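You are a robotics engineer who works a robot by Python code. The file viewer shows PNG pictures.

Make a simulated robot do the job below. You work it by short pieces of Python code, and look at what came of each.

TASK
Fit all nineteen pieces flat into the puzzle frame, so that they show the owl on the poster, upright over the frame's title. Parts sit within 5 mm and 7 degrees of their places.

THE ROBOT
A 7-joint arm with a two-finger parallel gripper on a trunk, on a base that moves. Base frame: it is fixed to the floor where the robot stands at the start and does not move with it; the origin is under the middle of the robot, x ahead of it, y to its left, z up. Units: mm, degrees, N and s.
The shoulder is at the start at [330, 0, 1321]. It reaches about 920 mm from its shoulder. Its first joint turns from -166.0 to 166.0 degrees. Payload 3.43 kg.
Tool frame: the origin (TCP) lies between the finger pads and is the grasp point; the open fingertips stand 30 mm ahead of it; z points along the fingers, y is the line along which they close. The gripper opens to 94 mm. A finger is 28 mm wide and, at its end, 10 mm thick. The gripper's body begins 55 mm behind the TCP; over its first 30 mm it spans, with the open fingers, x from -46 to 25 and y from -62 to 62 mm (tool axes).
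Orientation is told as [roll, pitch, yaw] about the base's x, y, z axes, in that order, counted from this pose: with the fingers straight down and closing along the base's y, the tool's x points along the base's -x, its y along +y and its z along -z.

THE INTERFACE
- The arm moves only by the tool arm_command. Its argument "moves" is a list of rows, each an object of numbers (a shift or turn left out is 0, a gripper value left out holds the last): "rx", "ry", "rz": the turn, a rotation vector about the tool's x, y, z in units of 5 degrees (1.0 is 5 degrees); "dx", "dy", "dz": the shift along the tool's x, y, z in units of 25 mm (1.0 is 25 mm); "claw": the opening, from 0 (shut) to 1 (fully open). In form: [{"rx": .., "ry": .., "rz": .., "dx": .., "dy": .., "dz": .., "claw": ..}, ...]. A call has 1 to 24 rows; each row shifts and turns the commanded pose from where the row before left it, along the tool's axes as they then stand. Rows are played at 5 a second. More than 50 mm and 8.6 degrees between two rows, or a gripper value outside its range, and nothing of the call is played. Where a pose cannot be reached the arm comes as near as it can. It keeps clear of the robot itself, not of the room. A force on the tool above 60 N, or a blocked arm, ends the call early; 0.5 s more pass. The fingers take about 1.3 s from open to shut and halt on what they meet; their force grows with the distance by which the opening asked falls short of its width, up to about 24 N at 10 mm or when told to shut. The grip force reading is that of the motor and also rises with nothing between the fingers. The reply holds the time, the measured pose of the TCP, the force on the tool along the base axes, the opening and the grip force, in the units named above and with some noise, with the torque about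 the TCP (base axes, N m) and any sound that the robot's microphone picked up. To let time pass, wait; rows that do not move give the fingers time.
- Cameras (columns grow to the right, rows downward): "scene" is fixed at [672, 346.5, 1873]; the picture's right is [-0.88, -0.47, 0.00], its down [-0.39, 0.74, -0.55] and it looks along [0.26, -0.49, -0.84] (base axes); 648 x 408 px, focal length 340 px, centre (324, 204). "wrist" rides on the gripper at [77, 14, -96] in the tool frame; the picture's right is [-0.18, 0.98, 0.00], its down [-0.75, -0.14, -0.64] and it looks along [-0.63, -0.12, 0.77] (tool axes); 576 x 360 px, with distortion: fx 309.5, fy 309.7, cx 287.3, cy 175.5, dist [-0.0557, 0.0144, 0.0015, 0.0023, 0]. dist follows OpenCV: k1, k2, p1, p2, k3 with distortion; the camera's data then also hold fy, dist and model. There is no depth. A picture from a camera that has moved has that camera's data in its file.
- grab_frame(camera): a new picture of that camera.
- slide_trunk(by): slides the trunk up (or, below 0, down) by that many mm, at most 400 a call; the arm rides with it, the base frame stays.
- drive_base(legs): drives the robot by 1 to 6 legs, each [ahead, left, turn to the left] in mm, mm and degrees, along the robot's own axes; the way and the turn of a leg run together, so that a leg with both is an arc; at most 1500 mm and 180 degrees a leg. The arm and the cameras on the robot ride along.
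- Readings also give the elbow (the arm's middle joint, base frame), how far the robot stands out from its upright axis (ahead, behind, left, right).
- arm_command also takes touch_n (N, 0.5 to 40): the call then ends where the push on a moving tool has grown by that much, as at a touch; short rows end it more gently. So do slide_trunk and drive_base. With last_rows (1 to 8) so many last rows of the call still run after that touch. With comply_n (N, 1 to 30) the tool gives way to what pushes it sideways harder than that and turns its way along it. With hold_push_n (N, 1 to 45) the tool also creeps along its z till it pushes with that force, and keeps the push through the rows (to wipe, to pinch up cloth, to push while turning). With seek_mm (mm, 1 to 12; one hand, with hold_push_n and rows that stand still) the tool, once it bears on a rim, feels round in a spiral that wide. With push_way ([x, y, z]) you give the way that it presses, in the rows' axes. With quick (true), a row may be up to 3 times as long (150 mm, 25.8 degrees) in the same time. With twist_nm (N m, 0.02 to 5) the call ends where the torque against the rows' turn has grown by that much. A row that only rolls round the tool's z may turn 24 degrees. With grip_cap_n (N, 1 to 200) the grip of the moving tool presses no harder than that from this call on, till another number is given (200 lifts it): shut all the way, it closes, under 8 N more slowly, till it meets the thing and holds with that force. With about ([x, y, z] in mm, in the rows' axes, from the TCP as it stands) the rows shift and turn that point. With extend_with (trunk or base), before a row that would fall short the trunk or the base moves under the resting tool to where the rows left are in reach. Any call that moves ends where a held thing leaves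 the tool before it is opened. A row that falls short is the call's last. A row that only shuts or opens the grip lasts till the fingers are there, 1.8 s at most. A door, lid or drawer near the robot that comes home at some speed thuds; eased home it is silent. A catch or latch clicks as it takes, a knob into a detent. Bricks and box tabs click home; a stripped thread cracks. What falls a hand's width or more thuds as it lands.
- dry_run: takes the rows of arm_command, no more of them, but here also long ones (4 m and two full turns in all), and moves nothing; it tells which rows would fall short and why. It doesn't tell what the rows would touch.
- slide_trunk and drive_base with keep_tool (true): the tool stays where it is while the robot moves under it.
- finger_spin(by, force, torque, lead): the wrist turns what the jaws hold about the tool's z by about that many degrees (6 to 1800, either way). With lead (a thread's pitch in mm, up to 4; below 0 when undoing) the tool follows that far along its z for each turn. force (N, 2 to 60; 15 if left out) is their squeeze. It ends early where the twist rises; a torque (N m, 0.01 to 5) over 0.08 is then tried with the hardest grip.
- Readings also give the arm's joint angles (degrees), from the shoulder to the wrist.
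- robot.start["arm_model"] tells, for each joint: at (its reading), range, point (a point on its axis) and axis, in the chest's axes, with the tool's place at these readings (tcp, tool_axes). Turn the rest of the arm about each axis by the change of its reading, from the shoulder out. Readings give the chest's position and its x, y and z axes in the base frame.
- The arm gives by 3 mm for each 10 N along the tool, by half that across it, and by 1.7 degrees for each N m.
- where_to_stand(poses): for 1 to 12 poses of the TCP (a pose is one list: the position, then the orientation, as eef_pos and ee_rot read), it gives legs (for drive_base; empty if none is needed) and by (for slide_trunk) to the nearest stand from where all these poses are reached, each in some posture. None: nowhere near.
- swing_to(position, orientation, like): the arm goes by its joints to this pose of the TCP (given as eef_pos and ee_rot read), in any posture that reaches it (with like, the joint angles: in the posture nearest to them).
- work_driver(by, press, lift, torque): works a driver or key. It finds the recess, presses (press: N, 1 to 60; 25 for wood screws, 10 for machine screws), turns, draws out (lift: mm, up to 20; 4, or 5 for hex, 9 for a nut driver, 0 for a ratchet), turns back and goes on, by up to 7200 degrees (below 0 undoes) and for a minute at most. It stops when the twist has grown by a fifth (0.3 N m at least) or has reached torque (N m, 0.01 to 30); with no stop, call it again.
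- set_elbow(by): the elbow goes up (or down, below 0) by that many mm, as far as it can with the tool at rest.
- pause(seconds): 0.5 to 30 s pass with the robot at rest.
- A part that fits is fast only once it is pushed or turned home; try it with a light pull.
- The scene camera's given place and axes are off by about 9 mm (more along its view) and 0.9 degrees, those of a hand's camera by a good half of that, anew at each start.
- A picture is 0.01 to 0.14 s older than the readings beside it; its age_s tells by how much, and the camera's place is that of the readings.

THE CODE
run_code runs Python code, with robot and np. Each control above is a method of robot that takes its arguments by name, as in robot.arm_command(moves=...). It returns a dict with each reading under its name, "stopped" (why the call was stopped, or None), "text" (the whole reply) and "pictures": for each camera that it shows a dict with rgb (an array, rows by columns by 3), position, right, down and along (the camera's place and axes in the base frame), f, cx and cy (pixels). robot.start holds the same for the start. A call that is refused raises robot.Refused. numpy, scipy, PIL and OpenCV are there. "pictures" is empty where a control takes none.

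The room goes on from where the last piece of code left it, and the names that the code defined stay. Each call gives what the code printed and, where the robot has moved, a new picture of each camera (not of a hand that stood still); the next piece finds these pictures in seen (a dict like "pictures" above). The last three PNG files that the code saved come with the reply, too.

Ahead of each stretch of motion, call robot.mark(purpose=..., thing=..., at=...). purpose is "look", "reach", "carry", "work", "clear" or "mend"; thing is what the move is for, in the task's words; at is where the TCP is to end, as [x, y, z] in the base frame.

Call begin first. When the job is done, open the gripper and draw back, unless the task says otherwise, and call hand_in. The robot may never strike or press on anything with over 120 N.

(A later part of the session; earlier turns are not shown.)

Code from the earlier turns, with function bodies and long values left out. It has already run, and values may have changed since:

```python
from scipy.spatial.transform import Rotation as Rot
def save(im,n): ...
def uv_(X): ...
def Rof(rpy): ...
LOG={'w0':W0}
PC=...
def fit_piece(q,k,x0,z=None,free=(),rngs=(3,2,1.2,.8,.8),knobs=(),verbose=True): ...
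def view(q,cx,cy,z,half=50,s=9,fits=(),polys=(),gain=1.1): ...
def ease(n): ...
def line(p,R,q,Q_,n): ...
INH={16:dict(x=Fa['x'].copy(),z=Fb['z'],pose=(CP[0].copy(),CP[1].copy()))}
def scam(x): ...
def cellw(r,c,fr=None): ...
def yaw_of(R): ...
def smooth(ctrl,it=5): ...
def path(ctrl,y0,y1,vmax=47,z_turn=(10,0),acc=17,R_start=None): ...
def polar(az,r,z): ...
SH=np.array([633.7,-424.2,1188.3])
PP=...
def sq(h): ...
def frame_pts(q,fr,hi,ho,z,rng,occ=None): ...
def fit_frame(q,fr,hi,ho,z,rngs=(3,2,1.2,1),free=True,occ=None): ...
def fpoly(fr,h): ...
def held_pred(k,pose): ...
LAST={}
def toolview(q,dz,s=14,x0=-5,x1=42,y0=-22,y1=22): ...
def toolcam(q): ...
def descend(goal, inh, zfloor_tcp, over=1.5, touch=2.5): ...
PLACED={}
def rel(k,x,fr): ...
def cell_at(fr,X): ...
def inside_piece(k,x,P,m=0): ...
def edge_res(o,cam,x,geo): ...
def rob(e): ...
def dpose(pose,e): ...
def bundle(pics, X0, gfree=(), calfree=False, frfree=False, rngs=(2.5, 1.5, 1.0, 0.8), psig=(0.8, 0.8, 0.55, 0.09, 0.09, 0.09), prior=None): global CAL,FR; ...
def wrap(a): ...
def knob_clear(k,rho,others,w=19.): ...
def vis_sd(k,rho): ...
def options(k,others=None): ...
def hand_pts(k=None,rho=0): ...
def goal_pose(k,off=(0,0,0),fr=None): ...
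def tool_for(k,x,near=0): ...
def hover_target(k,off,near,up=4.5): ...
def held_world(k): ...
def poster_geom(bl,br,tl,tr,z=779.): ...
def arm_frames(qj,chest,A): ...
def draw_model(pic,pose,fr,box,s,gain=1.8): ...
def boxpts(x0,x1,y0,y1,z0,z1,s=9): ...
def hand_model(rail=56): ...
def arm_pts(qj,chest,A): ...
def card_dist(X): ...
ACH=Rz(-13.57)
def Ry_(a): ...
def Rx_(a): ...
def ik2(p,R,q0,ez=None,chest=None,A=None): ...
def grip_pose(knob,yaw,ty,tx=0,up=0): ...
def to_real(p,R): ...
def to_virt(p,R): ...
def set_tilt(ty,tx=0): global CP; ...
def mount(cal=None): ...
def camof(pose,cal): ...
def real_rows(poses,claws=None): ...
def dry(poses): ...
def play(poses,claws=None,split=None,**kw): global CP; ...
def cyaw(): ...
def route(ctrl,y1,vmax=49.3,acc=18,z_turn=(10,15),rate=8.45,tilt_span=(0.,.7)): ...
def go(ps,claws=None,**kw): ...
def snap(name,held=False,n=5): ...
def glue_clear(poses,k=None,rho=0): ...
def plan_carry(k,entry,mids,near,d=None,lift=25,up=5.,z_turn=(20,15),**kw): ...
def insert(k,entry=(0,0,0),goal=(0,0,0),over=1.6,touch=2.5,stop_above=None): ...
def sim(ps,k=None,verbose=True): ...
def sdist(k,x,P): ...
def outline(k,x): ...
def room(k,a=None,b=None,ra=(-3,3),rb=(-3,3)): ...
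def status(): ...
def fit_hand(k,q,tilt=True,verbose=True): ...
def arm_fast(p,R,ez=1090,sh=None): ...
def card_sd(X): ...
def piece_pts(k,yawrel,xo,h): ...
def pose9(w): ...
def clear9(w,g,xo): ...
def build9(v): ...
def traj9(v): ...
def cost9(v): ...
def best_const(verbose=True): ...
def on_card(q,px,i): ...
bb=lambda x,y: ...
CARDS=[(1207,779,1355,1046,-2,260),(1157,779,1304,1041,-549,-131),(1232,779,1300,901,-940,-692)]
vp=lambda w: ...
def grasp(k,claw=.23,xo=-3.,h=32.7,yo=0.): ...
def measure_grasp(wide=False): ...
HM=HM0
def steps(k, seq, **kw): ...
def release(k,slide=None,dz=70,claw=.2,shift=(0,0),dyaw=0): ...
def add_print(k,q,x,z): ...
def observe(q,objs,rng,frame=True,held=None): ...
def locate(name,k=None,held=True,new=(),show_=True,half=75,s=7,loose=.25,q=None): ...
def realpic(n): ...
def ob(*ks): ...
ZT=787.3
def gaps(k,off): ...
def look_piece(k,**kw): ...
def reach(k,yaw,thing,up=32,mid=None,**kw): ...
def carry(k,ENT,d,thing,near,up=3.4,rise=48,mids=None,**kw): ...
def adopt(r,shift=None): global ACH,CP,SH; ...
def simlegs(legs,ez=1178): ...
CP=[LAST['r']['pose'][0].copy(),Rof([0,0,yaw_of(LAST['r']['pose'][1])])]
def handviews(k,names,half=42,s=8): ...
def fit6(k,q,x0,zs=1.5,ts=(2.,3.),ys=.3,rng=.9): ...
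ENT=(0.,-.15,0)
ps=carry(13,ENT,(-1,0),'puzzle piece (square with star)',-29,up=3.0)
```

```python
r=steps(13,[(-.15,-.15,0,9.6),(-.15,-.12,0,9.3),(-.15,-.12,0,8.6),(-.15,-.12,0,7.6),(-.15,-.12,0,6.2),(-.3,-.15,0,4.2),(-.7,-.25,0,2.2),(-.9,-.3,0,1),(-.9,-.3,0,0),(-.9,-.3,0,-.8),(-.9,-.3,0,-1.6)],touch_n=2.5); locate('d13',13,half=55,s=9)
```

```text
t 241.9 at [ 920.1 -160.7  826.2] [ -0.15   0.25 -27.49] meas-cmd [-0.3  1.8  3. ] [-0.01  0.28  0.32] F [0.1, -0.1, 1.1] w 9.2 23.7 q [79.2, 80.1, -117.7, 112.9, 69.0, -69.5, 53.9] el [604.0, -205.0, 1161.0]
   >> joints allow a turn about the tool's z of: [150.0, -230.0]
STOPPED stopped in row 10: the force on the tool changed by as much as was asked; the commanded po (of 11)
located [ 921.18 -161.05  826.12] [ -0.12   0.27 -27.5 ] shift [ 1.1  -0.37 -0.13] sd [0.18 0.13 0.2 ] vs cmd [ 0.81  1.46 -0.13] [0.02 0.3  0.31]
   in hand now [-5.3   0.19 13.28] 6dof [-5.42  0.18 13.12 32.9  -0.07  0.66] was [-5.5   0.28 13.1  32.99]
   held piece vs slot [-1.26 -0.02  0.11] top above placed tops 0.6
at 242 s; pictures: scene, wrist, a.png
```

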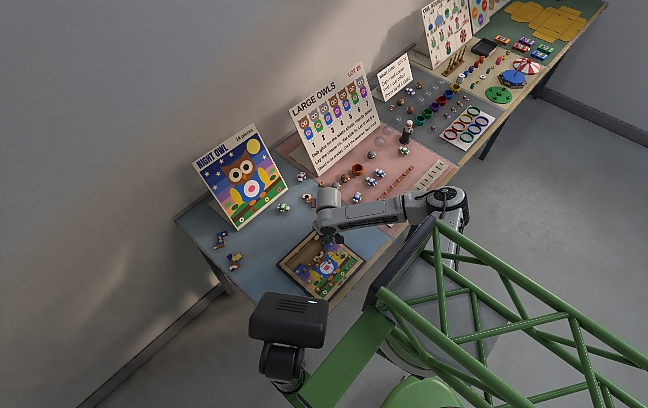

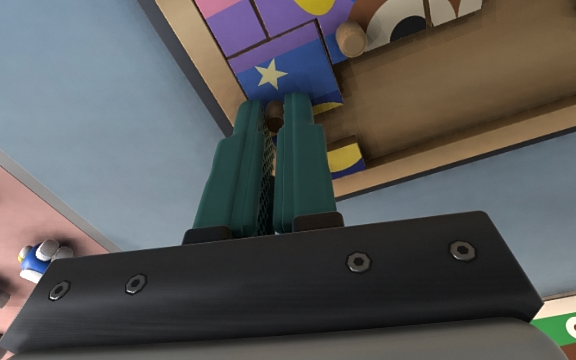

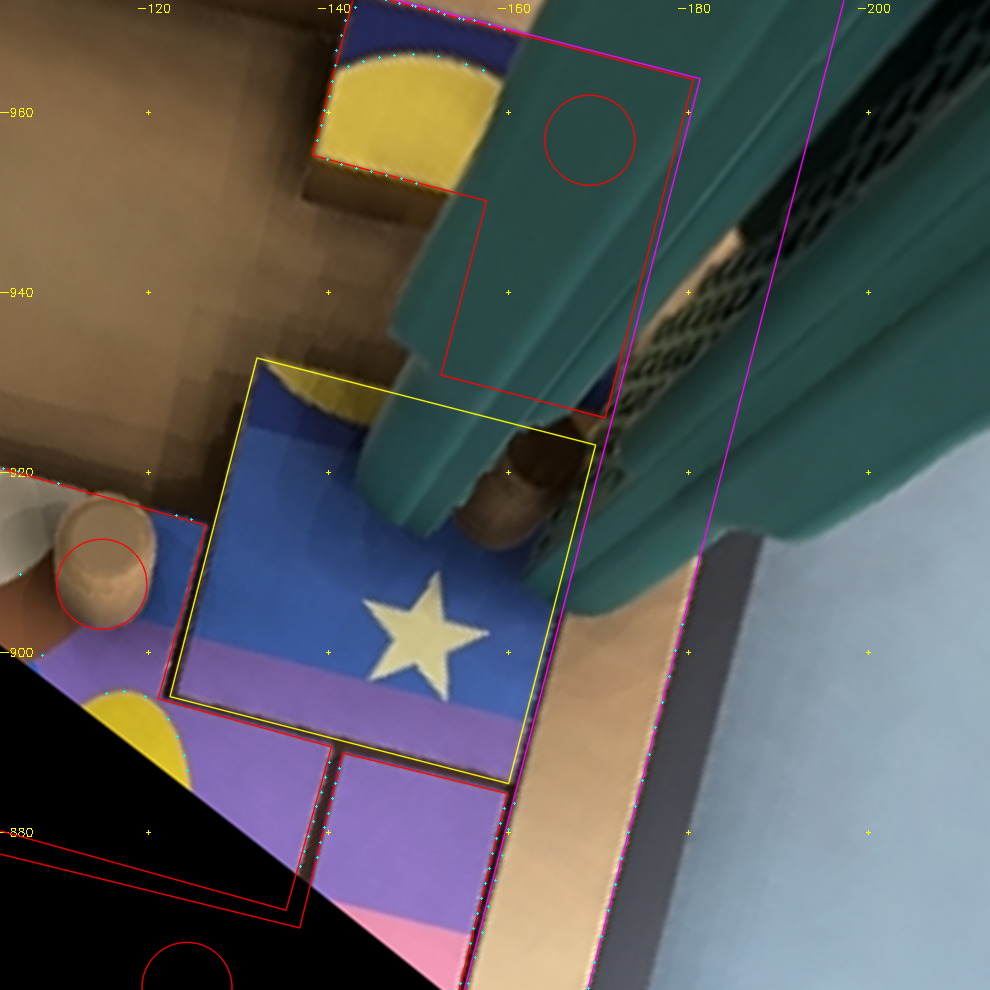

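```python
r=release(13,dz=64,dyaw=4); locate('v13',13,held=False,new=(13,),loose=.4); status()
print(room(1,b=1.8)); options(0,list(PLACED)+[1]); options(10,list(PLACED)+[1,0]); options(5,list(PLACED)+[1,0,10]); options(4,list(PLACED)+[1,0,10,5]); print({k:PC[k] for k in (1,0,10,5,4)})
```

```text
t 243.8 at [ 918.7 -161.4  891.6] [ -0.29   0.09 -23.89] meas-cmd [-1.6  1.1  1.3] [-0.23  0.2  -0.07] F [-0.1, 0.4, 0.1] w 19.1 0.1 q [80.7, 86.3, -112.2, 118.8, 75.5, -72.8, 51.2] el [597.0, -213.0, 1201.0]
   >> joints allow a turn about the tool's z of: [140.0, -220.0]
located [ 920.28 -161.7   891.4 ] [ -0.28   0.11 -23.89] shift [ 1.55 -0.3  -0.17] sd [0.21 0.19 0.26] vs cmd [-0.09  0.81  1.15] [-0.21  0.22 -0.07]
   piece 13 n 92 [-1.49 -0.67  0.22] was [-1.26 -0.02  0.11] sd [0.13 0.11 0.22]
{16: [1.4, 0.7, 0.0], 15: [0.9, -0.0, -0.2], 17: [0.8, -0.3, -0.0], 18: [0.5, 0.8, -0.2], 7: [1.1, 0.6, 0.3], 9: [1.5, 0.6, -0.0], 12: [-0.2, 0.9, -0.3], 6: [-0.2, 1.7, -0.5], 14: [-0.8, 1.1, -0.6], 3: [-0.2, 2.5, 0.1], 2: [-0.2, 2.0, -0.3], 8: [-1.5, -0.5, 0.7], 11: [-0.5, -0.2, -0.8], 13: [-1.5, -0.7, 0.2]}
best entry [ 0.13  1.8  -0.3 ] gap 0.70 {'wall': 0.7, 17: 1.55, 18: 0.71, 11: 1.16, 13: 2.32}
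(np.float64(0.13), 1.8, np.float64(-0.30000000000000016))
piece 0 yaw -133 turn 118
  [-180 pick 47 place 165 clr 20 sd 0.11] [-165 pick 62 place -179 clr 19 sd 0.13] [-150 pick 77 place -164 clr 15 sd 0.13] [-135 pick 92 place -149 clr 12 sd 0.19] [-120 pick 107 place -134 clr 12 sd 0.27] [-105 pick 122 place -119 clr 14 sd 0.27] [-90 pick 137 place -104 clr 16 sd 0.28] [-75 pick 152 place -89 clr 14 sd 0.28] [-60 pick 167 place -74 clr 12 sd 0.12] [-45 pick -178 place -59 clr 12 sd 0.11] [-30 pick -163 place -44 clr 15 sd 0.11] [-15 pick -148 place -29 clr 19 sd 0.11] [0 pick -133 place -14 clr 20 sd 0.11] [15 pick -118 place 0 clr 19 sd 0.13] [30 pick -103 place 15 clr 15 sd 0.13] [45 pick -88 place 30 clr 12 sd 0.19] [60 pick -73 place 45 clr 12 sd 0.27] [75 pick -58 place 60 clr 14 sd 0.27] [90 pick -43 place 75 clr 16 sd 0.28] [105 pick -28 place 90 clr 14 sd 0.28] [120 pick -13 place 105 clr 12 sd 0.12] [135 pick 2 place 120 clr 12 sd 0.11] [150 pick 17 place 135 clr 15 sd 0.11] [165 pick 32 place 150 clr 19 sd 0.11]
piece 10 yaw -153 turn 138
  [-180 pick 27 place 165 clr 17 sd 0.17] [-165 pick 42 place -179 clr 16 sd 0.14] [-150 pick 57 place -164 clr 16 sd 0.10] [-135 pick 72 place -149 clr 18 sd 0.09] [-120 pick 87 place -134 clr 16 sd 0.10] [-105 pick 102 place -119 clr 17 sd 0.09] [-90 pick 117 place -104 clr 17 sd 0.10] [-75 pick 132 place -89 clr 16 sd 0.12] [-60 pick 147 place -74 clr 16 sd 0.15] [-45 pick 162 place -59 clr 18 sd 0.21] [-30 pick 177 place -44 clr 19 sd 0.28] [-15 pick -167 place -29 clr 16 sd 0.29] [0 pick -152 place -14 clr 17 sd 0.31] [15 pick -137 place 0 clr 16 sd 0.32] [30 pick -122 place 15 clr 16 sd 0.14] [45 pick -107 place 30 clr 18 sd 0.11] [60 pick -92 place 45 clr 16 sd 0.11] [75 pick -77 place 60 clr 17 sd 0.11] [90 pick -62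 place 75 clr 17 sd 0.13] [105 pick -47 place 90 clr 16 sd 0.20] [120 pick -32 place 105 clr 16 sd 0.28] [135 pick -17 place 120 clr 18 sd 0.28] [150 pick -2 place 135 clr 19 sd 0.27] [165 pick 12 place 150 clr 16 sd 0.20]
piece 5 yaw -13 turn -2
  [-180 pick 167 place 165 clr 1 sd 0.16] [-165 pick -177 place -179 clr 0 sd 0.16] [-150 pick -162 place -164 clr 3 sd 0.15] [-135 pick -147 place -149 clr 4 sd 0.23] [-120 pick -132 place -134 clr 3 sd 0.53] [-105 pick -117 place -119 clr 0 sd 0.52] [-90 pick -102 place -104 clr 1 sd 0.51] [-75 pick -87 place -89 clr 5 sd 0.52] [-60 pick -72 place -74 clr 8 sd 0.13] [-45 pick -57 place -59 clr 10 sd 0.12] [-30 pick -42 place -44 clr 8 sd 0.12] [-15 pick -27 place -29 clr 5 sd 0.12] [0 pick -12 place -14 clr 1 sd 0.12] [15 pick 2 place 0 clr 0 sd 0.13] [30 pick 17 place 15 clr 3 sd 0.13] [45 pick 32 place 30 clr 4 sd 0.19] [60 pick 47 place 45 clr 3 sd 0.27] [75 pick 62 place 60 clr 0 sd 0.27] [90 pick 77 place 75 clr 1 sd 0.28] [105 pick 92 place 90 clr 5 sd 0.28] [120 pick 107 place 105 clr 8 sd 0.29] [135 pick 122 place 120 clr 10 sd 0.30] [150 pick 137 place 135 clr 8 sd 0.34] [165 pick 152 place 150 clr 5 sd 0.18]
piece 4 yaw -99 turn 84
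  [-180 pick 81 place 165 clr 16 sd 0.59] [-165 pick 96 place -179 clr 14 sd 0.55] [-150 pick 111 place -164 clr 12 sd 0.53] [-135 pick 126 place -149 clr 12 sd 0.68] [-120 pick 141 place -134 clr 12 sd 2.19] [-105 pick 156 place -119 clr 14 sd 2.44] [-90 pick 171 place -104 clr 16 sd 2.52] [-75 pick -174 place -89 clr 14 sd 2.44] [-60 pick -159 place -74 clr 12 sd 2.19] [-45 pick -144 place -59 clr 12 sd 2.14] [-30 pick -129 place -44 clr 12 sd 2.47] [-15 pick -114 place -29 clr 14 sd 1.24] [0 pick -99 place -14 clr 16 sd 0.95] [15 pick -84 place 0 clr 14 sd 0.59] [30 pick -69 place 15 clr 12 sd 0.42] [45 pick -54 place 30 clr 12 sd 0.35] [60 pick -39 place 45 clr 12 sd 0.31] [75 pick -24 place 60 clr 14 sd 0.31] [90 pick -9 place 75 clr 16 sd 0.30] [105 pick 6 place 90 clr 14 sd 0.30] [120 pick 21 place 105 clr 12 sd 0.31] [135 pick 36 place 120 clr 12 sd 0.34] [150 pick 51 place 135 clr 12 sd 0.39] [165 pick 66 place 150 clr 14 sd 0.58]
{1: ([(0, 6), (1, 6), (2, 6), (1, 7), (2, 5)], (1, 6)), 0: ([(0, 0), (1, 0), (1, 1), (1, 2), (2, 2)], (1, 1)), 10: ([(1, 4), (1, 5), (2, 4), (2, 3), (3, 3)], (2, 4)), 5: ([(0, 1), (0, 2), (0, 3), (1, 3)], (0, 2)), 4: ([(0, 4), (0, 5)], (0, 4))}
at 244 s; pictures: scene, wrist, a.png
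```

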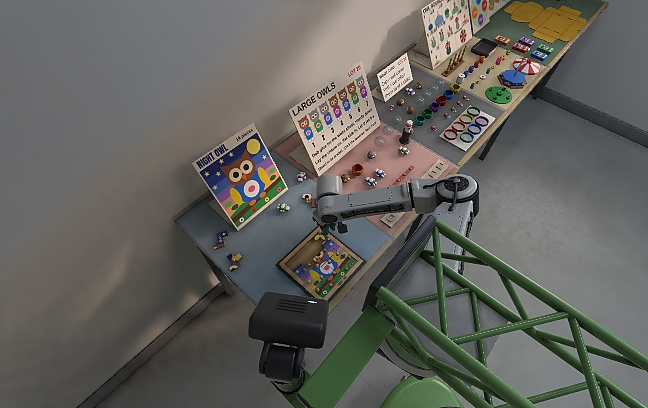

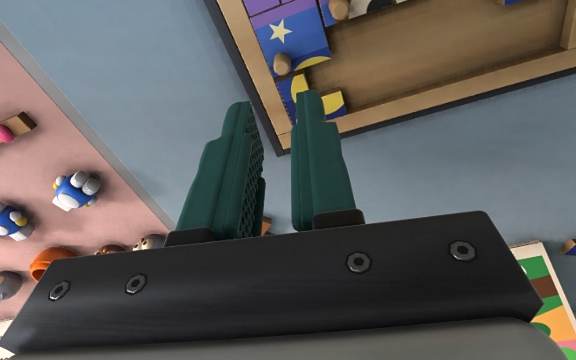

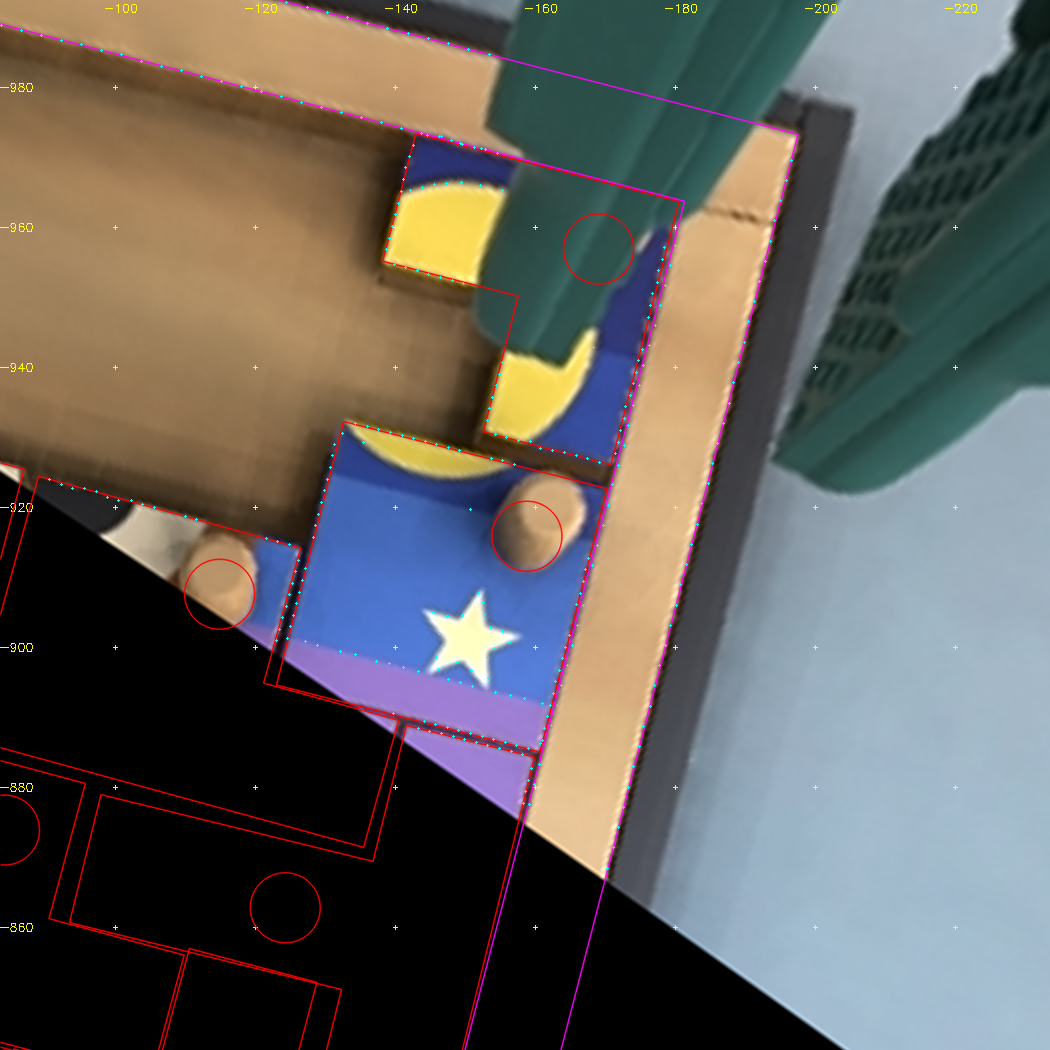

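```python
DF=np.array([0.3,1.6,.5]); ps=reach(1,-26,'puzzle piece (right eye, ear and moon)'); o=sim(ps)
```

```text
10 rows, max step 46.3 mm 0.30 deg: every row is in reach
min clearances [100. 166. 553.  33. 225.] ik 0.0 q7 67.0
hand-card  263  247  223  199  174  150  131  113  104  100
 arm-card  331  317  294  271  248  223  200  183  171  166
     glue  553  576  577  574  578  590  610  637  653  654
 hand low   82   82   83   83   82   78   73   64   45   33
  arm low  274  274  275  275  274  270  265  256  237  225
       ik    0    0    0    0    0    0    0    0    0    0
       q7   52   55   60   63   66   68   69   68   67   67
  elbow z 1201 1198 1192 1187 1182 1176 1170 1163 1152 1146
at 244 s; pictures: scene, wrist
```

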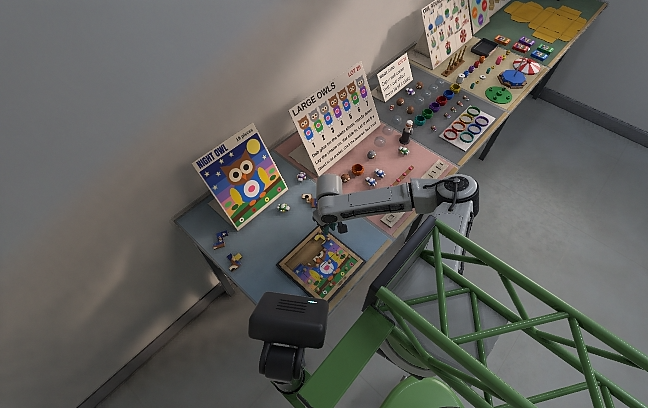

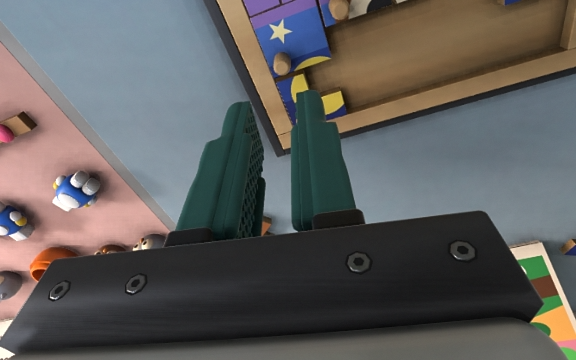

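```python
ps=reach(1,-76,'puzzle piece (right eye, ear and moon)'); o=sim(ps,verbose=False); assert o[:,0].min()>60 and o[:,1].min()>60
r=go(ps,[.23]*len(ps)); look_piece(1)
```

```text
10 rows, max step 45.9 mm 7.25 deg: every row is in reach
min clearances [102. 166. 552.  33. 225.] ik 0.0 q7 116.0
t 246.4 at [1172.    64.2  841.3] [ -0.38  -0.22 -75.67] meas-cmd [-0.5  4.5 -1. ] [-0.31  0.32  0.32] F [0.3, -0.6, -1.0] w 21.5 0.0 q [31.5, 72.9, -100.6, 82.4, 74.2, -78.1, 116.2] el [866.0, -65.0, 1126.0]
   >> joints allow a turn about the tool's z of: [60.0, -290.0]
piece 1 [1172.03   64.5   -16.79] z 787.3 gap 0.58 rms 0.11 n 65/68 sd [0.05 0.07 0.13]
piece at [1172.04   64.36  -16.71] dz 0.42 offset [0.01 0.18] above 54.4 rho -58.96
at 246 s; pictures: scene, wrist, a.png
```

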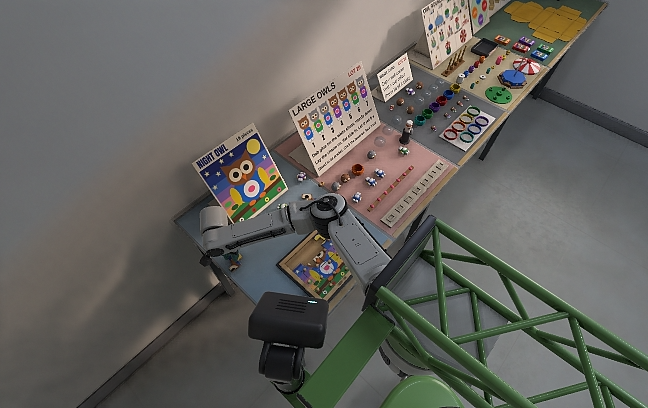

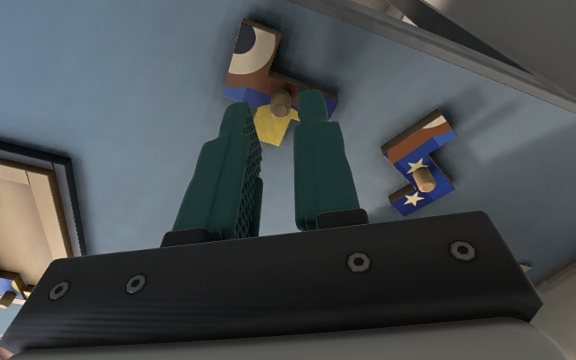

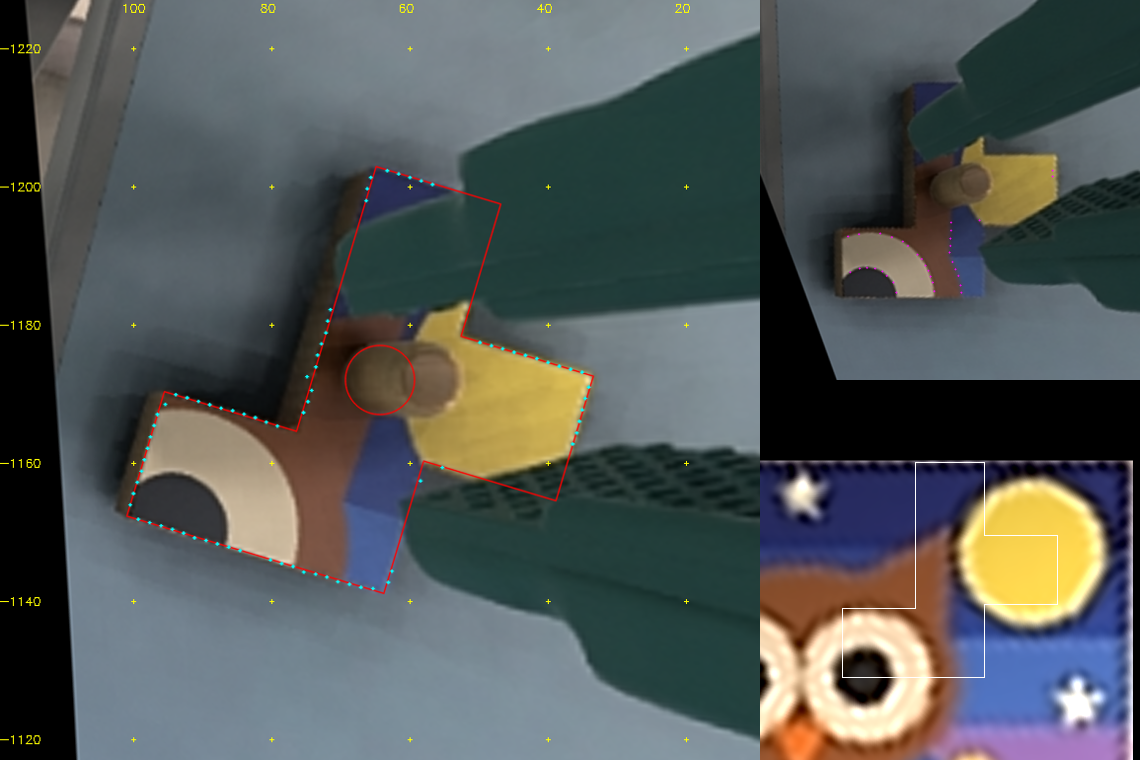

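```python
F0=fit_piece(LOG['p1a'],0,PP[0],z=ZT,rngs=(6,5,4,3,2,1.2,.8)); save(view(LOG['p1a'],*F0['x'][:2],ZT,55,7,[(0,F0)],gain=1.4),'b.png')
r=grasp(1,xo=-2.8); print(gaps(1,(-.05,.3,0)),gaps(1,(-.7,-.8,0)))
```

```text
piece 0 [1263.52   20.23 -131.29] z 787.3 gap 0.58 rms 0.16 n 59/73 sd [0.1  0.07 0.23]
t 248.7 at [1173.1   59.3  821. ] [ -0.42  -0.13 -75.64] meas-cmd [-0.   2.1  0.4] [-0.23  0.37  0.36] F [0.5, -0.1, -0.2] w 9.0 23.8 q [31.0, 71.0, -101.2, 79.7, 72.9, -76.5, 114.7] el [865.0, -61.0, 1114.0]
   >> mean force: [0.24, 0.18, -0.09]
   >> joints allow a turn about the tool's z of: [60.0, -290.0]
piece 1 [-4.06 -0.03 59.04] z -33.2 gap 0.58 rms 0.09 n 55/55 sd [0.06 0.07 0.17]
in hand [-4.06 -0.03 59.04 33.17] expected yaw 58.96 heights [32.7  33.7  33.15]
{'wall': 0.932, 15: 40.447, 17: 1.406, 18: 1.362, 14: 41.479, 8: 30.866, 11: 0.836, 13: 1.735} {'wall': 1.582, 15: 41.545, 17: 0.306, 18: 2.296, 14: 40.84, 8: 29.637, 11: 0.192, 13: 0.635}
at 249 s; pictures: scene, wrist, b.png, a.png
```

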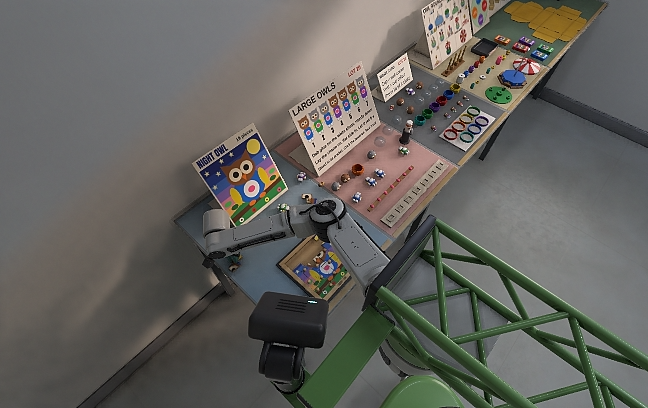

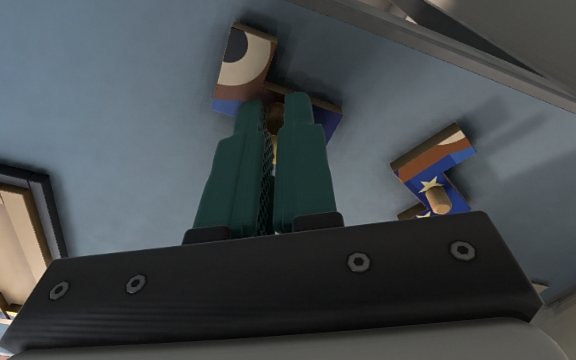

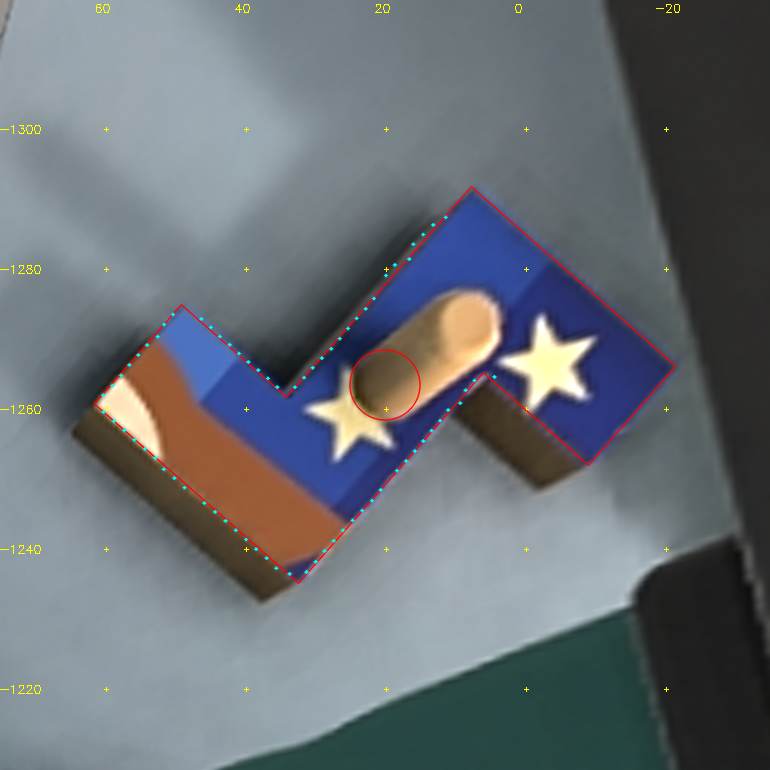

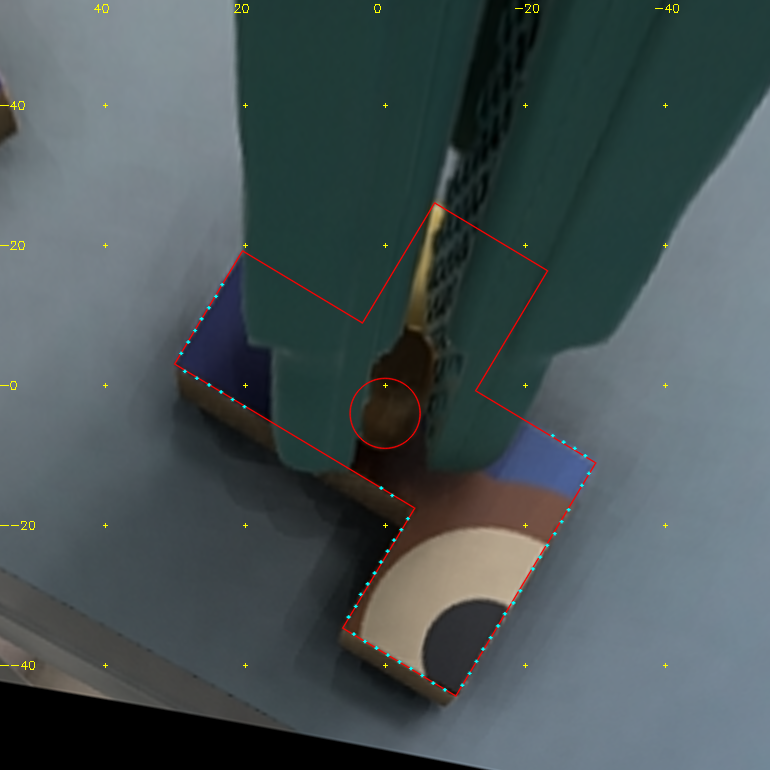

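```python
PP[0]=tuple(F0['x'])
def carry2(k,ENT,thing,near,up=2.6,rise=48,mids=None,lift=34,**kw):
    hv,ty=hover_target(k,ENT,near,up); hv=hv-DF; m=(CP[0]+hv)/2; m[2]=hv[2]+rise; st=hv+[0,0,9]
    ps=route([CP[0],CP[0]+[0,0,lift]]+([m] if mids is None else list(mids))+[st+[0,0,32],st],ty,z_turn=(15,18),**kw); n=len(ps); Q_=ps[-1][1]
    ps+=[(hv+[0,0,a],Q_) for a in(5,2.6,1.2,.4,0)]; LAST['split']=n; LAST['hv']=hv
    dry(ps); o=sim(ps,k,verbose=False); print('min clearances',o.min(0)[:5].round(),'ik',o[:,5].max().round(1),'q7',o[-1,6].round(),'yaw',round(LAST['y1']),len(ps),n)
    robot.mark(purpose='carry',thing=thing,at=list(hv-[0,0,8+up])); return ps
DF=np.array([0.8,1.35,.4]); ENT=(0.,.3,0); ps=carry2(1,ENT,'puzzle piece (right eye, ear and moon)',-74); r=go(ps,split=LAST['split']); locate('h1',1,half=60,s=9)
```

```text
15 rows, max step 43.0 mm 0.47 deg: every row is in reach
min clearances [ 92. 160. 570.  12. 215.] ik 0.0 q7 103.0 yaw -74 15 10
t 252.0 at [ 946.6 -127.2  836. ] [ -0.41   0.14 -73.46] meas-cmd [-0.7  2.6  0.2] [0.01 0.44 0.08] F [-0.9, 0.3, 0.8] w 9.0 24.5 q [76.1, 76.2, -113.4, 114.1, 67.3, -75.6, 103.6] el [625.0, -198.0, 1139.0]
   >> joints allow a turn about the tool's z of: [100.0, -280.0]
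located [ 947.94 -127.17  835.95] [ -0.47   0.09 -73.46] shift [ 1.3  -0.02 -0.06] sd [0.1  0.15 0.13] vs cmd [0.63 2.6  0.11] [-0.05  0.48  0.09]
   piece 11 n 116 [-0.76 -0.1  -0.99] was [-0.52 -0.24 -0.84] sd [0.09 0.1  0.1 ]
   in hand now [-4.12 -0.04 59.25] 6dof [-4.27  0.07 58.98 32.91 -0.14  1.2 ] was [-4.06 -0.03 59.04 33.17]
   held piece vs slot [-0.75  1.37  0.09] top above placed tops 10.3
at 252 s; pictures: scene, wrist, a.png
```

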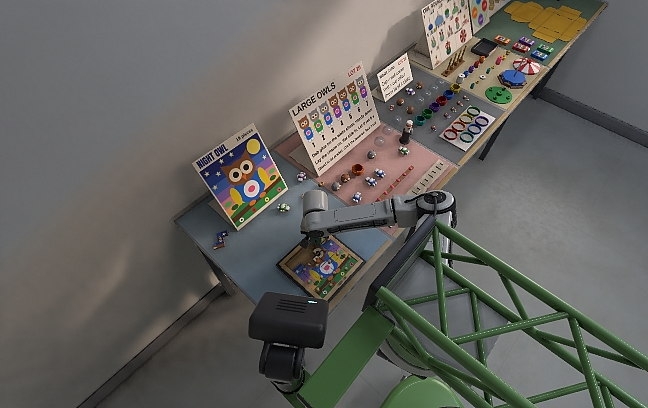

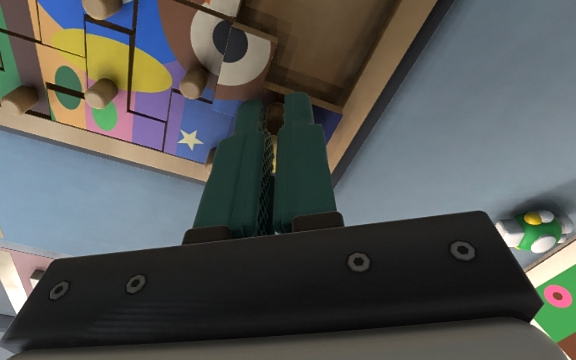

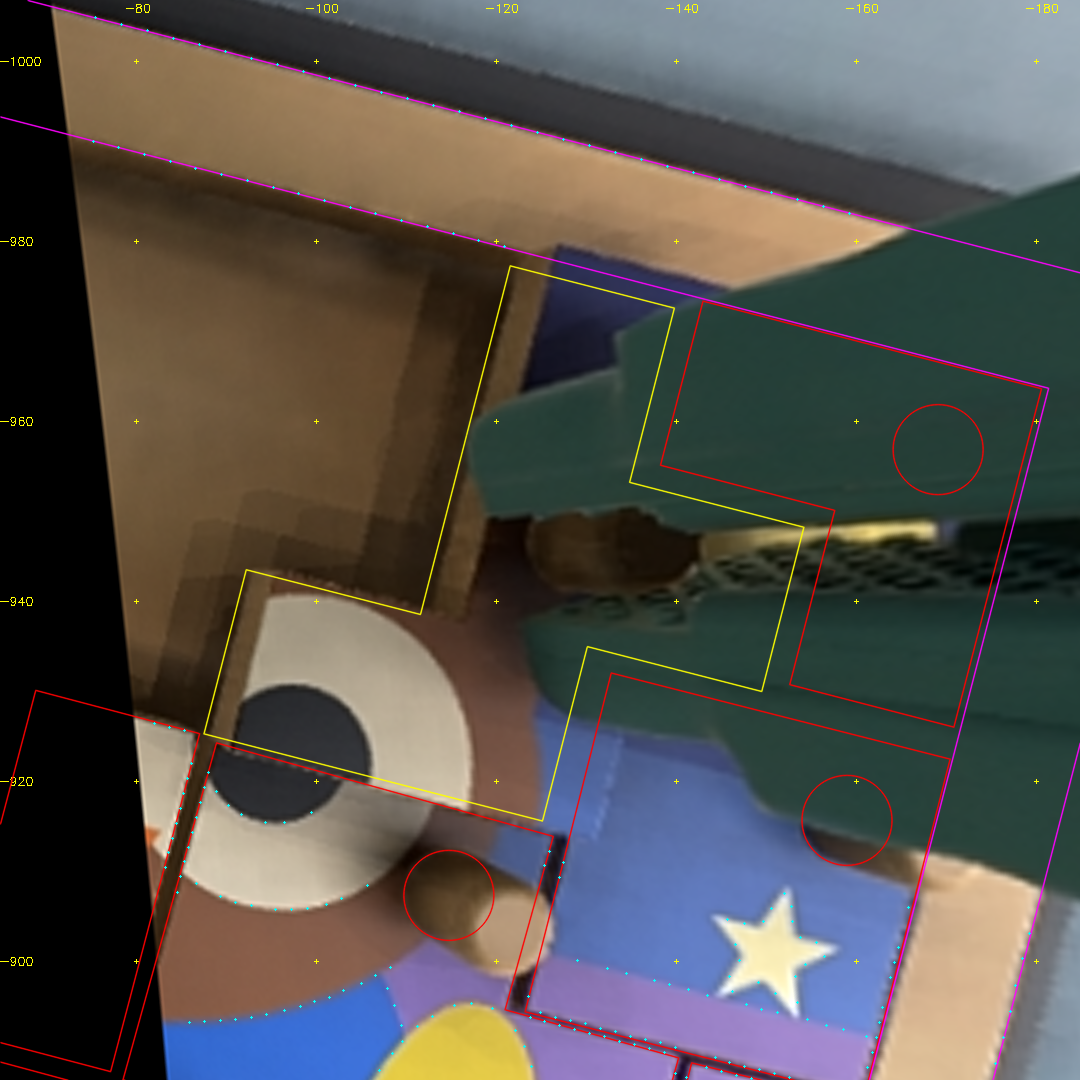

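```python
INH[1][:3]=[-4.1,-.02,59.1]
r=insert(1,(-0.35,1.0,0),(-0.85,-0.1,0)); locate('d1',1,half=60,s=9)
```

```text
correction [ 0.14 -0.51] -0.15 above entry 1.9
t 254.5 at [ 945.6 -127.8  825.1] [ -0.29   0.15 -73.48] meas-cmd [-0.9  3.4  1.1] [0.06 0.32 0.22] F [0.0, -0.4, 1.4] w 9.0 24.4 q [76.2, 75.2, -114.2, 113.1, 66.3, -75.0, 103.1] el [625.0, -195.0, 1134.0]
   >> joints allow a turn about the tool's z of: [100.0, -290.0]
STOPPED stopped in row 10: the force on the tool changed by as much as was asked; the commanded po (of 10)
located [ 946.84 -128.53  825.57] [ -0.41   0.08 -73.49] shift [ 1.2  -0.74  0.5 ] sd [0.09 0.14 0.12] vs cmd [0.27 2.71 0.5 ] [-0.04  0.41  0.21]
   piece 11 n 139 [-1.18 -0.09 -0.28] was [-0.76 -0.1  -0.99] sd [0.09 0.09 0.1 ]
   in hand now [-4.03 -0.04 58.92] 6dof [-4.15  0.03 58.78 33.01 -0.35  0.79] was [-4.1  -0.02 59.1  33.17]
   held piece vs slot [-1.46 -0.17  0.12] top above placed tops -0.1
at 255 s; pictures: scene, wrist, a.png
```

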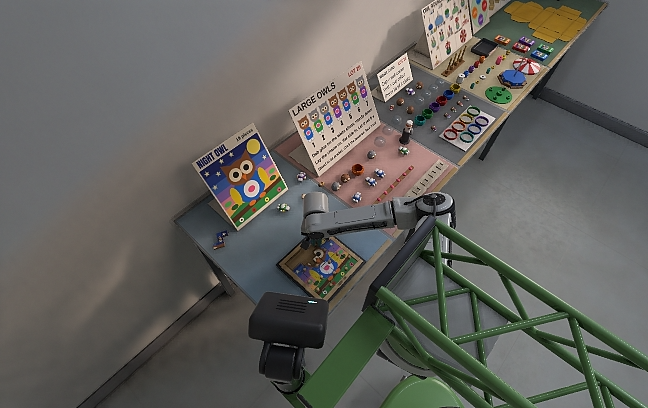

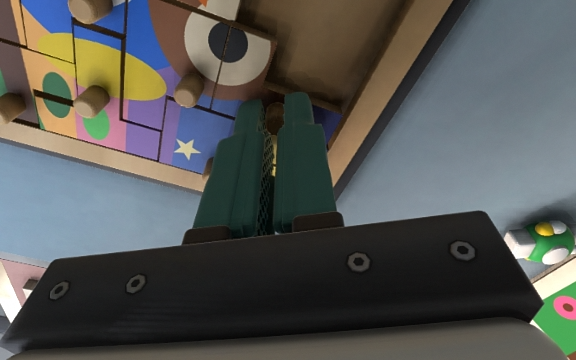

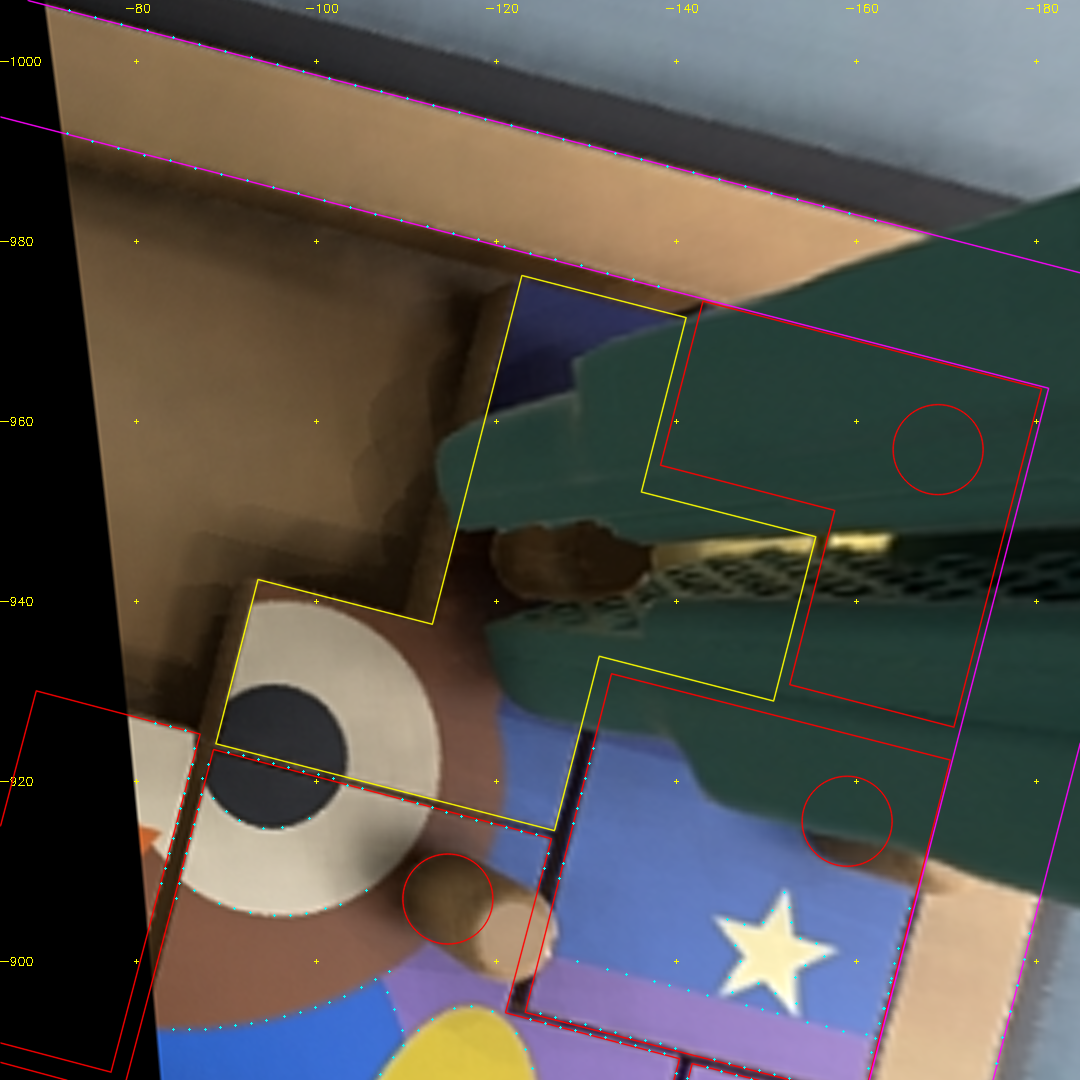

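```python
r=release(1,slide=(0.2,-0.8,0),dz=64,dyaw=-6); locate('v1',1,held=False,new=(1,),loose=.4); status()
print(CARDS if 'CARDS' in globals() else '', uv_(np.array(PP[0][:2])))
qj0=np.array(LAST['r']['joint angles'])
for y in (-131,-116,-101,-86,-71):
  for tilt in (0,6,10):
    out=[]
    for zz in (ZT+32.7,ZT+55,ZT+85):
        R=Rof([0,0,y]); d=np.array(PP[0][:2])-SH[:2]; d/=np.linalg.norm(d); R=Rot.from_rotvec(np.radians(tilt)*np.array([d[1],-d[0],0])).as_matrix()@R
        p=np.r_[PP[0][:2],zz]; qj,e=ik2(p,R,np.array([20,75,-95,60,80,-75,130.])); H=p+HM@R.T; A=arm_pts(qj,SH,ACH); out.append((round(card_dist(H).min()),round(card_dist(A).min()),round(e,1),round(qj[3]),round(qj[6])))
    print(y,tilt,out)
```

```text
t 257.0 at [ 945.3 -128.9  888.9] [ -0.21  -0.08 -79.53] meas-cmd [-1.3  3.2 -0.5] [-0.12  0.19  0.17] F [0.2, -1.1, 0.5] w 19.1 0.1 q [77.6, 79.9, -107.8, 118.8, 72.4, -79.9, 110.2] el [618.0, -202.0, 1168.0]
   >> joints allow a turn about the tool's z of: [80.0, -290.0]
located [ 946.15 -128.55  889.49] [ -0.28  -0.06 -79.52] shift [0.86 0.3  0.58] sd [0.15 0.21 0.16] vs cmd [-0.42  3.52  0.12] [-0.11  0.27  0.18]
   piece 3 n 60 [-0.56  2.25  0.09] was [-0.3   2.29  0.08] sd [0.15 0.13 0.28]
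   piece 2 n 91 [-0.5   1.78  0.02] was [-0.22  1.82 -0.28] sd [0.17 0.14 0.27]
   piece 8 n 146 [-1.78 -0.46  0.43] was [-1.59 -0.62  0.5 ] sd [0.1  0.1  0.21]
   piece 11 n 113 [-1.35  0.14 -0.28] was [-1.18 -0.09 -0.28] sd [0.09 0.11 0.16]
   piece 1 n 138 [-1.2  -1.39 -0.08] was [-1.26 -0.97  0.12] sd [0.1  0.12 0.15]
{16: [1.4, 0.7, 0.0], 15: [0.9, -0.0, -0.2], 17: [0.8, -0.3, -0.0], 18: [0.4, 0.7, -0.3], 7: [1.1, 0.6, 0.3], 9: [1.5, 0.6, -0.0], 12: [-0.2, 0.9, -0.3], 6: [-0.2, 1.7, -0.5], 14: [-1.0, 1.2, -0.7], 3: [-0.6, 2.2, 0.1], 2: [-0.5, 1.8, 0.0], 8: [-1.8, -0.5, 0.4], 11: [-1.4, 0.1, -0.3], 13: [-1.8, -0.8, 0.2], 1: [-1.2, -1.4, -0.1]}
Traceback (most recent call last):
  File "code138", line 2, in <module>
    print(CARDS if 'CARDS' in globals() else '', uv_(np.array(PP[0][:2])))
                                                 ~~~^^^^^^^^^^^^^^^^^^^^^
  File "code6", line 4, in uv_
    def uv_(X): return np.round([X@U,X@V,X[2]],0)
                                 ~^~
ValueError: matmul: Input operand 1 has a mismatch in its core dimension 0, with gufunc signature (n?,k),(k,m?)->(n?,m?) (size 3 is different from 2)
at 257 s; pictures: scene, wrist, a.png
```

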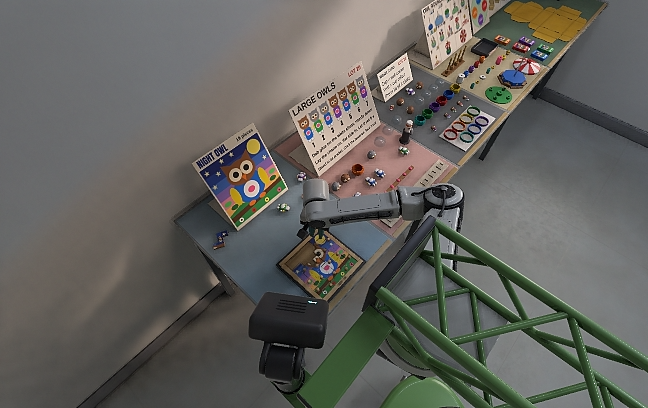

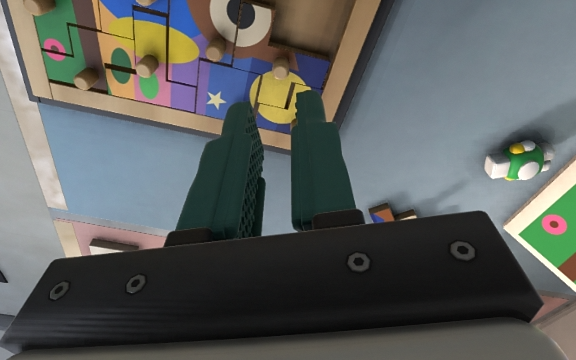

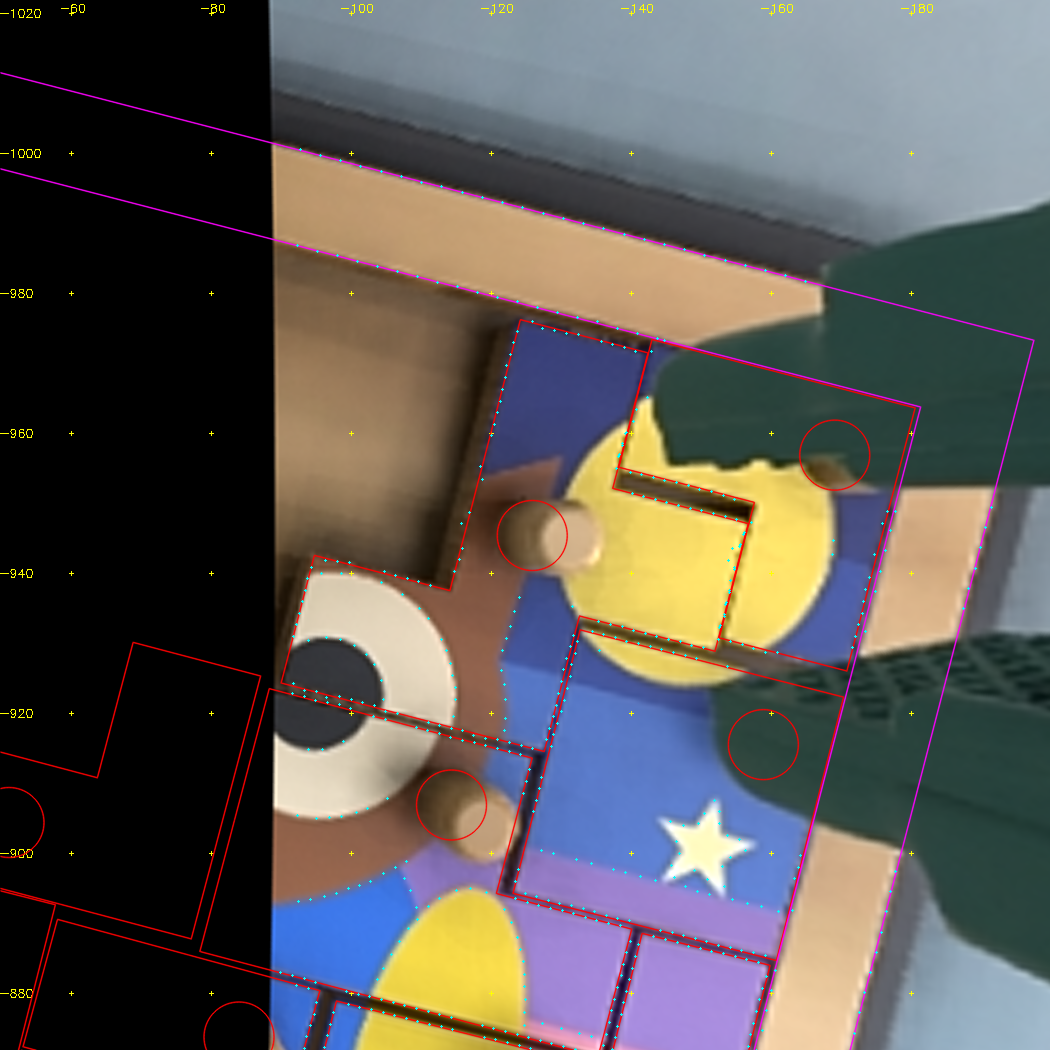

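```python
print(CARDS, uv_(np.r_[PP[0][:2],ZT])); print(HM.min(0),HM.max(0))
for y in (-131,-116,-101,-86,-71):
  for tilt in (0,6,10):
    out=[]
    for zz in (ZT+32.7,ZT+55,ZT+85):
        R=Rof([0,0,y]); d=np.array(PP[0][:2])-SH[:2]; d/=np.linalg.norm(d); R=Rot.from_rotvec(np.radians(tilt)*np.array([d[1],-d[0],0])).as_matrix()@R
        p=np.r_[PP[0][:2],zz]; qj,e=ik2(p,R,np.array([20,75,-95,60,80,-75,130.])); H=p+HM@R.T; A=arm_pts(qj,SH,ACH); out.append((round(card_dist(H).min()),round(card_dist(A).min()),round(float(e),1),round(qj[3]),round(qj[6])))
    print(y,tilt,R[:,2].round(2),out)
```

```text
[(1207, 779, 1355, 1046, -2, 260), (1157, 779, 1304, 1041, -549, -131), (1232, 779, 1300, 901, -940, -692)] [1221.  325.  787.]
[ -52.  -50. -200.] [104.  50.  30.]
-131 0 [ 0.  0. -1.] [(21, 71, 2.0, 23, 137), (26, 79, 0.0, 34, 142), (37, 92, 0.0, 43, 147)]
-131 6 [ 0.1  -0.02 -0.99] [(23, 85, 0.0, 46, 148), (30, 95, 0.0, 50, 150), (39, 108, 0.0, 56, 152)]
-131 10 [ 0.17 -0.03 -0.98] [(26, 95, 0.0, 53, 150), (34, 104, 0.0, 57, 153), (39, 118, 0.0, 61, 152)]
-116 0 [ 0.  0. -1.] [(24, 71, 2.0, 23, 123), (31, 79, 0.0, 35, 129), (37, 92, 0.0, 43, 133)]
-116 6 [ 0.1  -0.02 -0.99] [(29, 86, 0.0, 48, 137), (33, 95, 0.0, 52, 139), (42, 108, 0.0, 57, 140)]
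-116 10 [ 0.17 -0.03 -0.98] [(31, 95, 0.0, 55, 141), (35, 105, 0.0, 58, 140), (45, 118, 0.0, 63, 144)]
-101 0 [ 0.  0. -1.] [(18, 71, 2.0, 23, 108), (25, 79, 0.0, 35, 114), (38, 92, 0.0, 43, 118)]
-101 6 [ 0.1  -0.02 -0.99] [(22, 86, 0.0, 48, 122), (31, 95, 0.0, 52, 124), (44, 108, 0.0, 57, 126)]
-101 10 [ 0.17 -0.03 -0.98] [(25, 95, 0.0, 56, 128), (34, 105, 0.0, 59, 129), (48, 118, 0.0, 63, 131)]
-86 0 [ 0.  0. -1.] [(22, 71, 2.0, 23, 93), (26, 79, 0.0, 35, 99), (34, 92, 0.0, 43, 103)]
-86 6 [ 0.1  -0.02 -0.99] [(24, 86, 0.0, 48, 107), (29, 95, 0.0, 53, 109), (39, 108, 0.0, 57, 111)]
-86 10 [ 0.17 -0.03 -0.98] [(26, 95, 0.0, 56, 113), (32, 105, 0.0, 59, 114), (43, 118, 0.0, 63, 116)]
-71 0 [ 0.  0. -1.] [(23, 71, 2.0, 23, 78), (30, 79, 0.0, 35, 84), (38, 92, 0.0, 43, 88)]
-71 6 [ 0.1  -0.02 -0.99] [(27, 86, 0.0, 48, 92), (33, 95, 0.0, 53, 94), (42, 108, 0.0, 57, 96)]
-71 10 [ 0.17 -0.03 -0.98] [(29, 95, 0.0, 56, 98), (36, 105, 0.0, 59, 99), (45, 118, 0.0, 63, 101)]
at 257 s; pictures: none, as the robot has not moved
```

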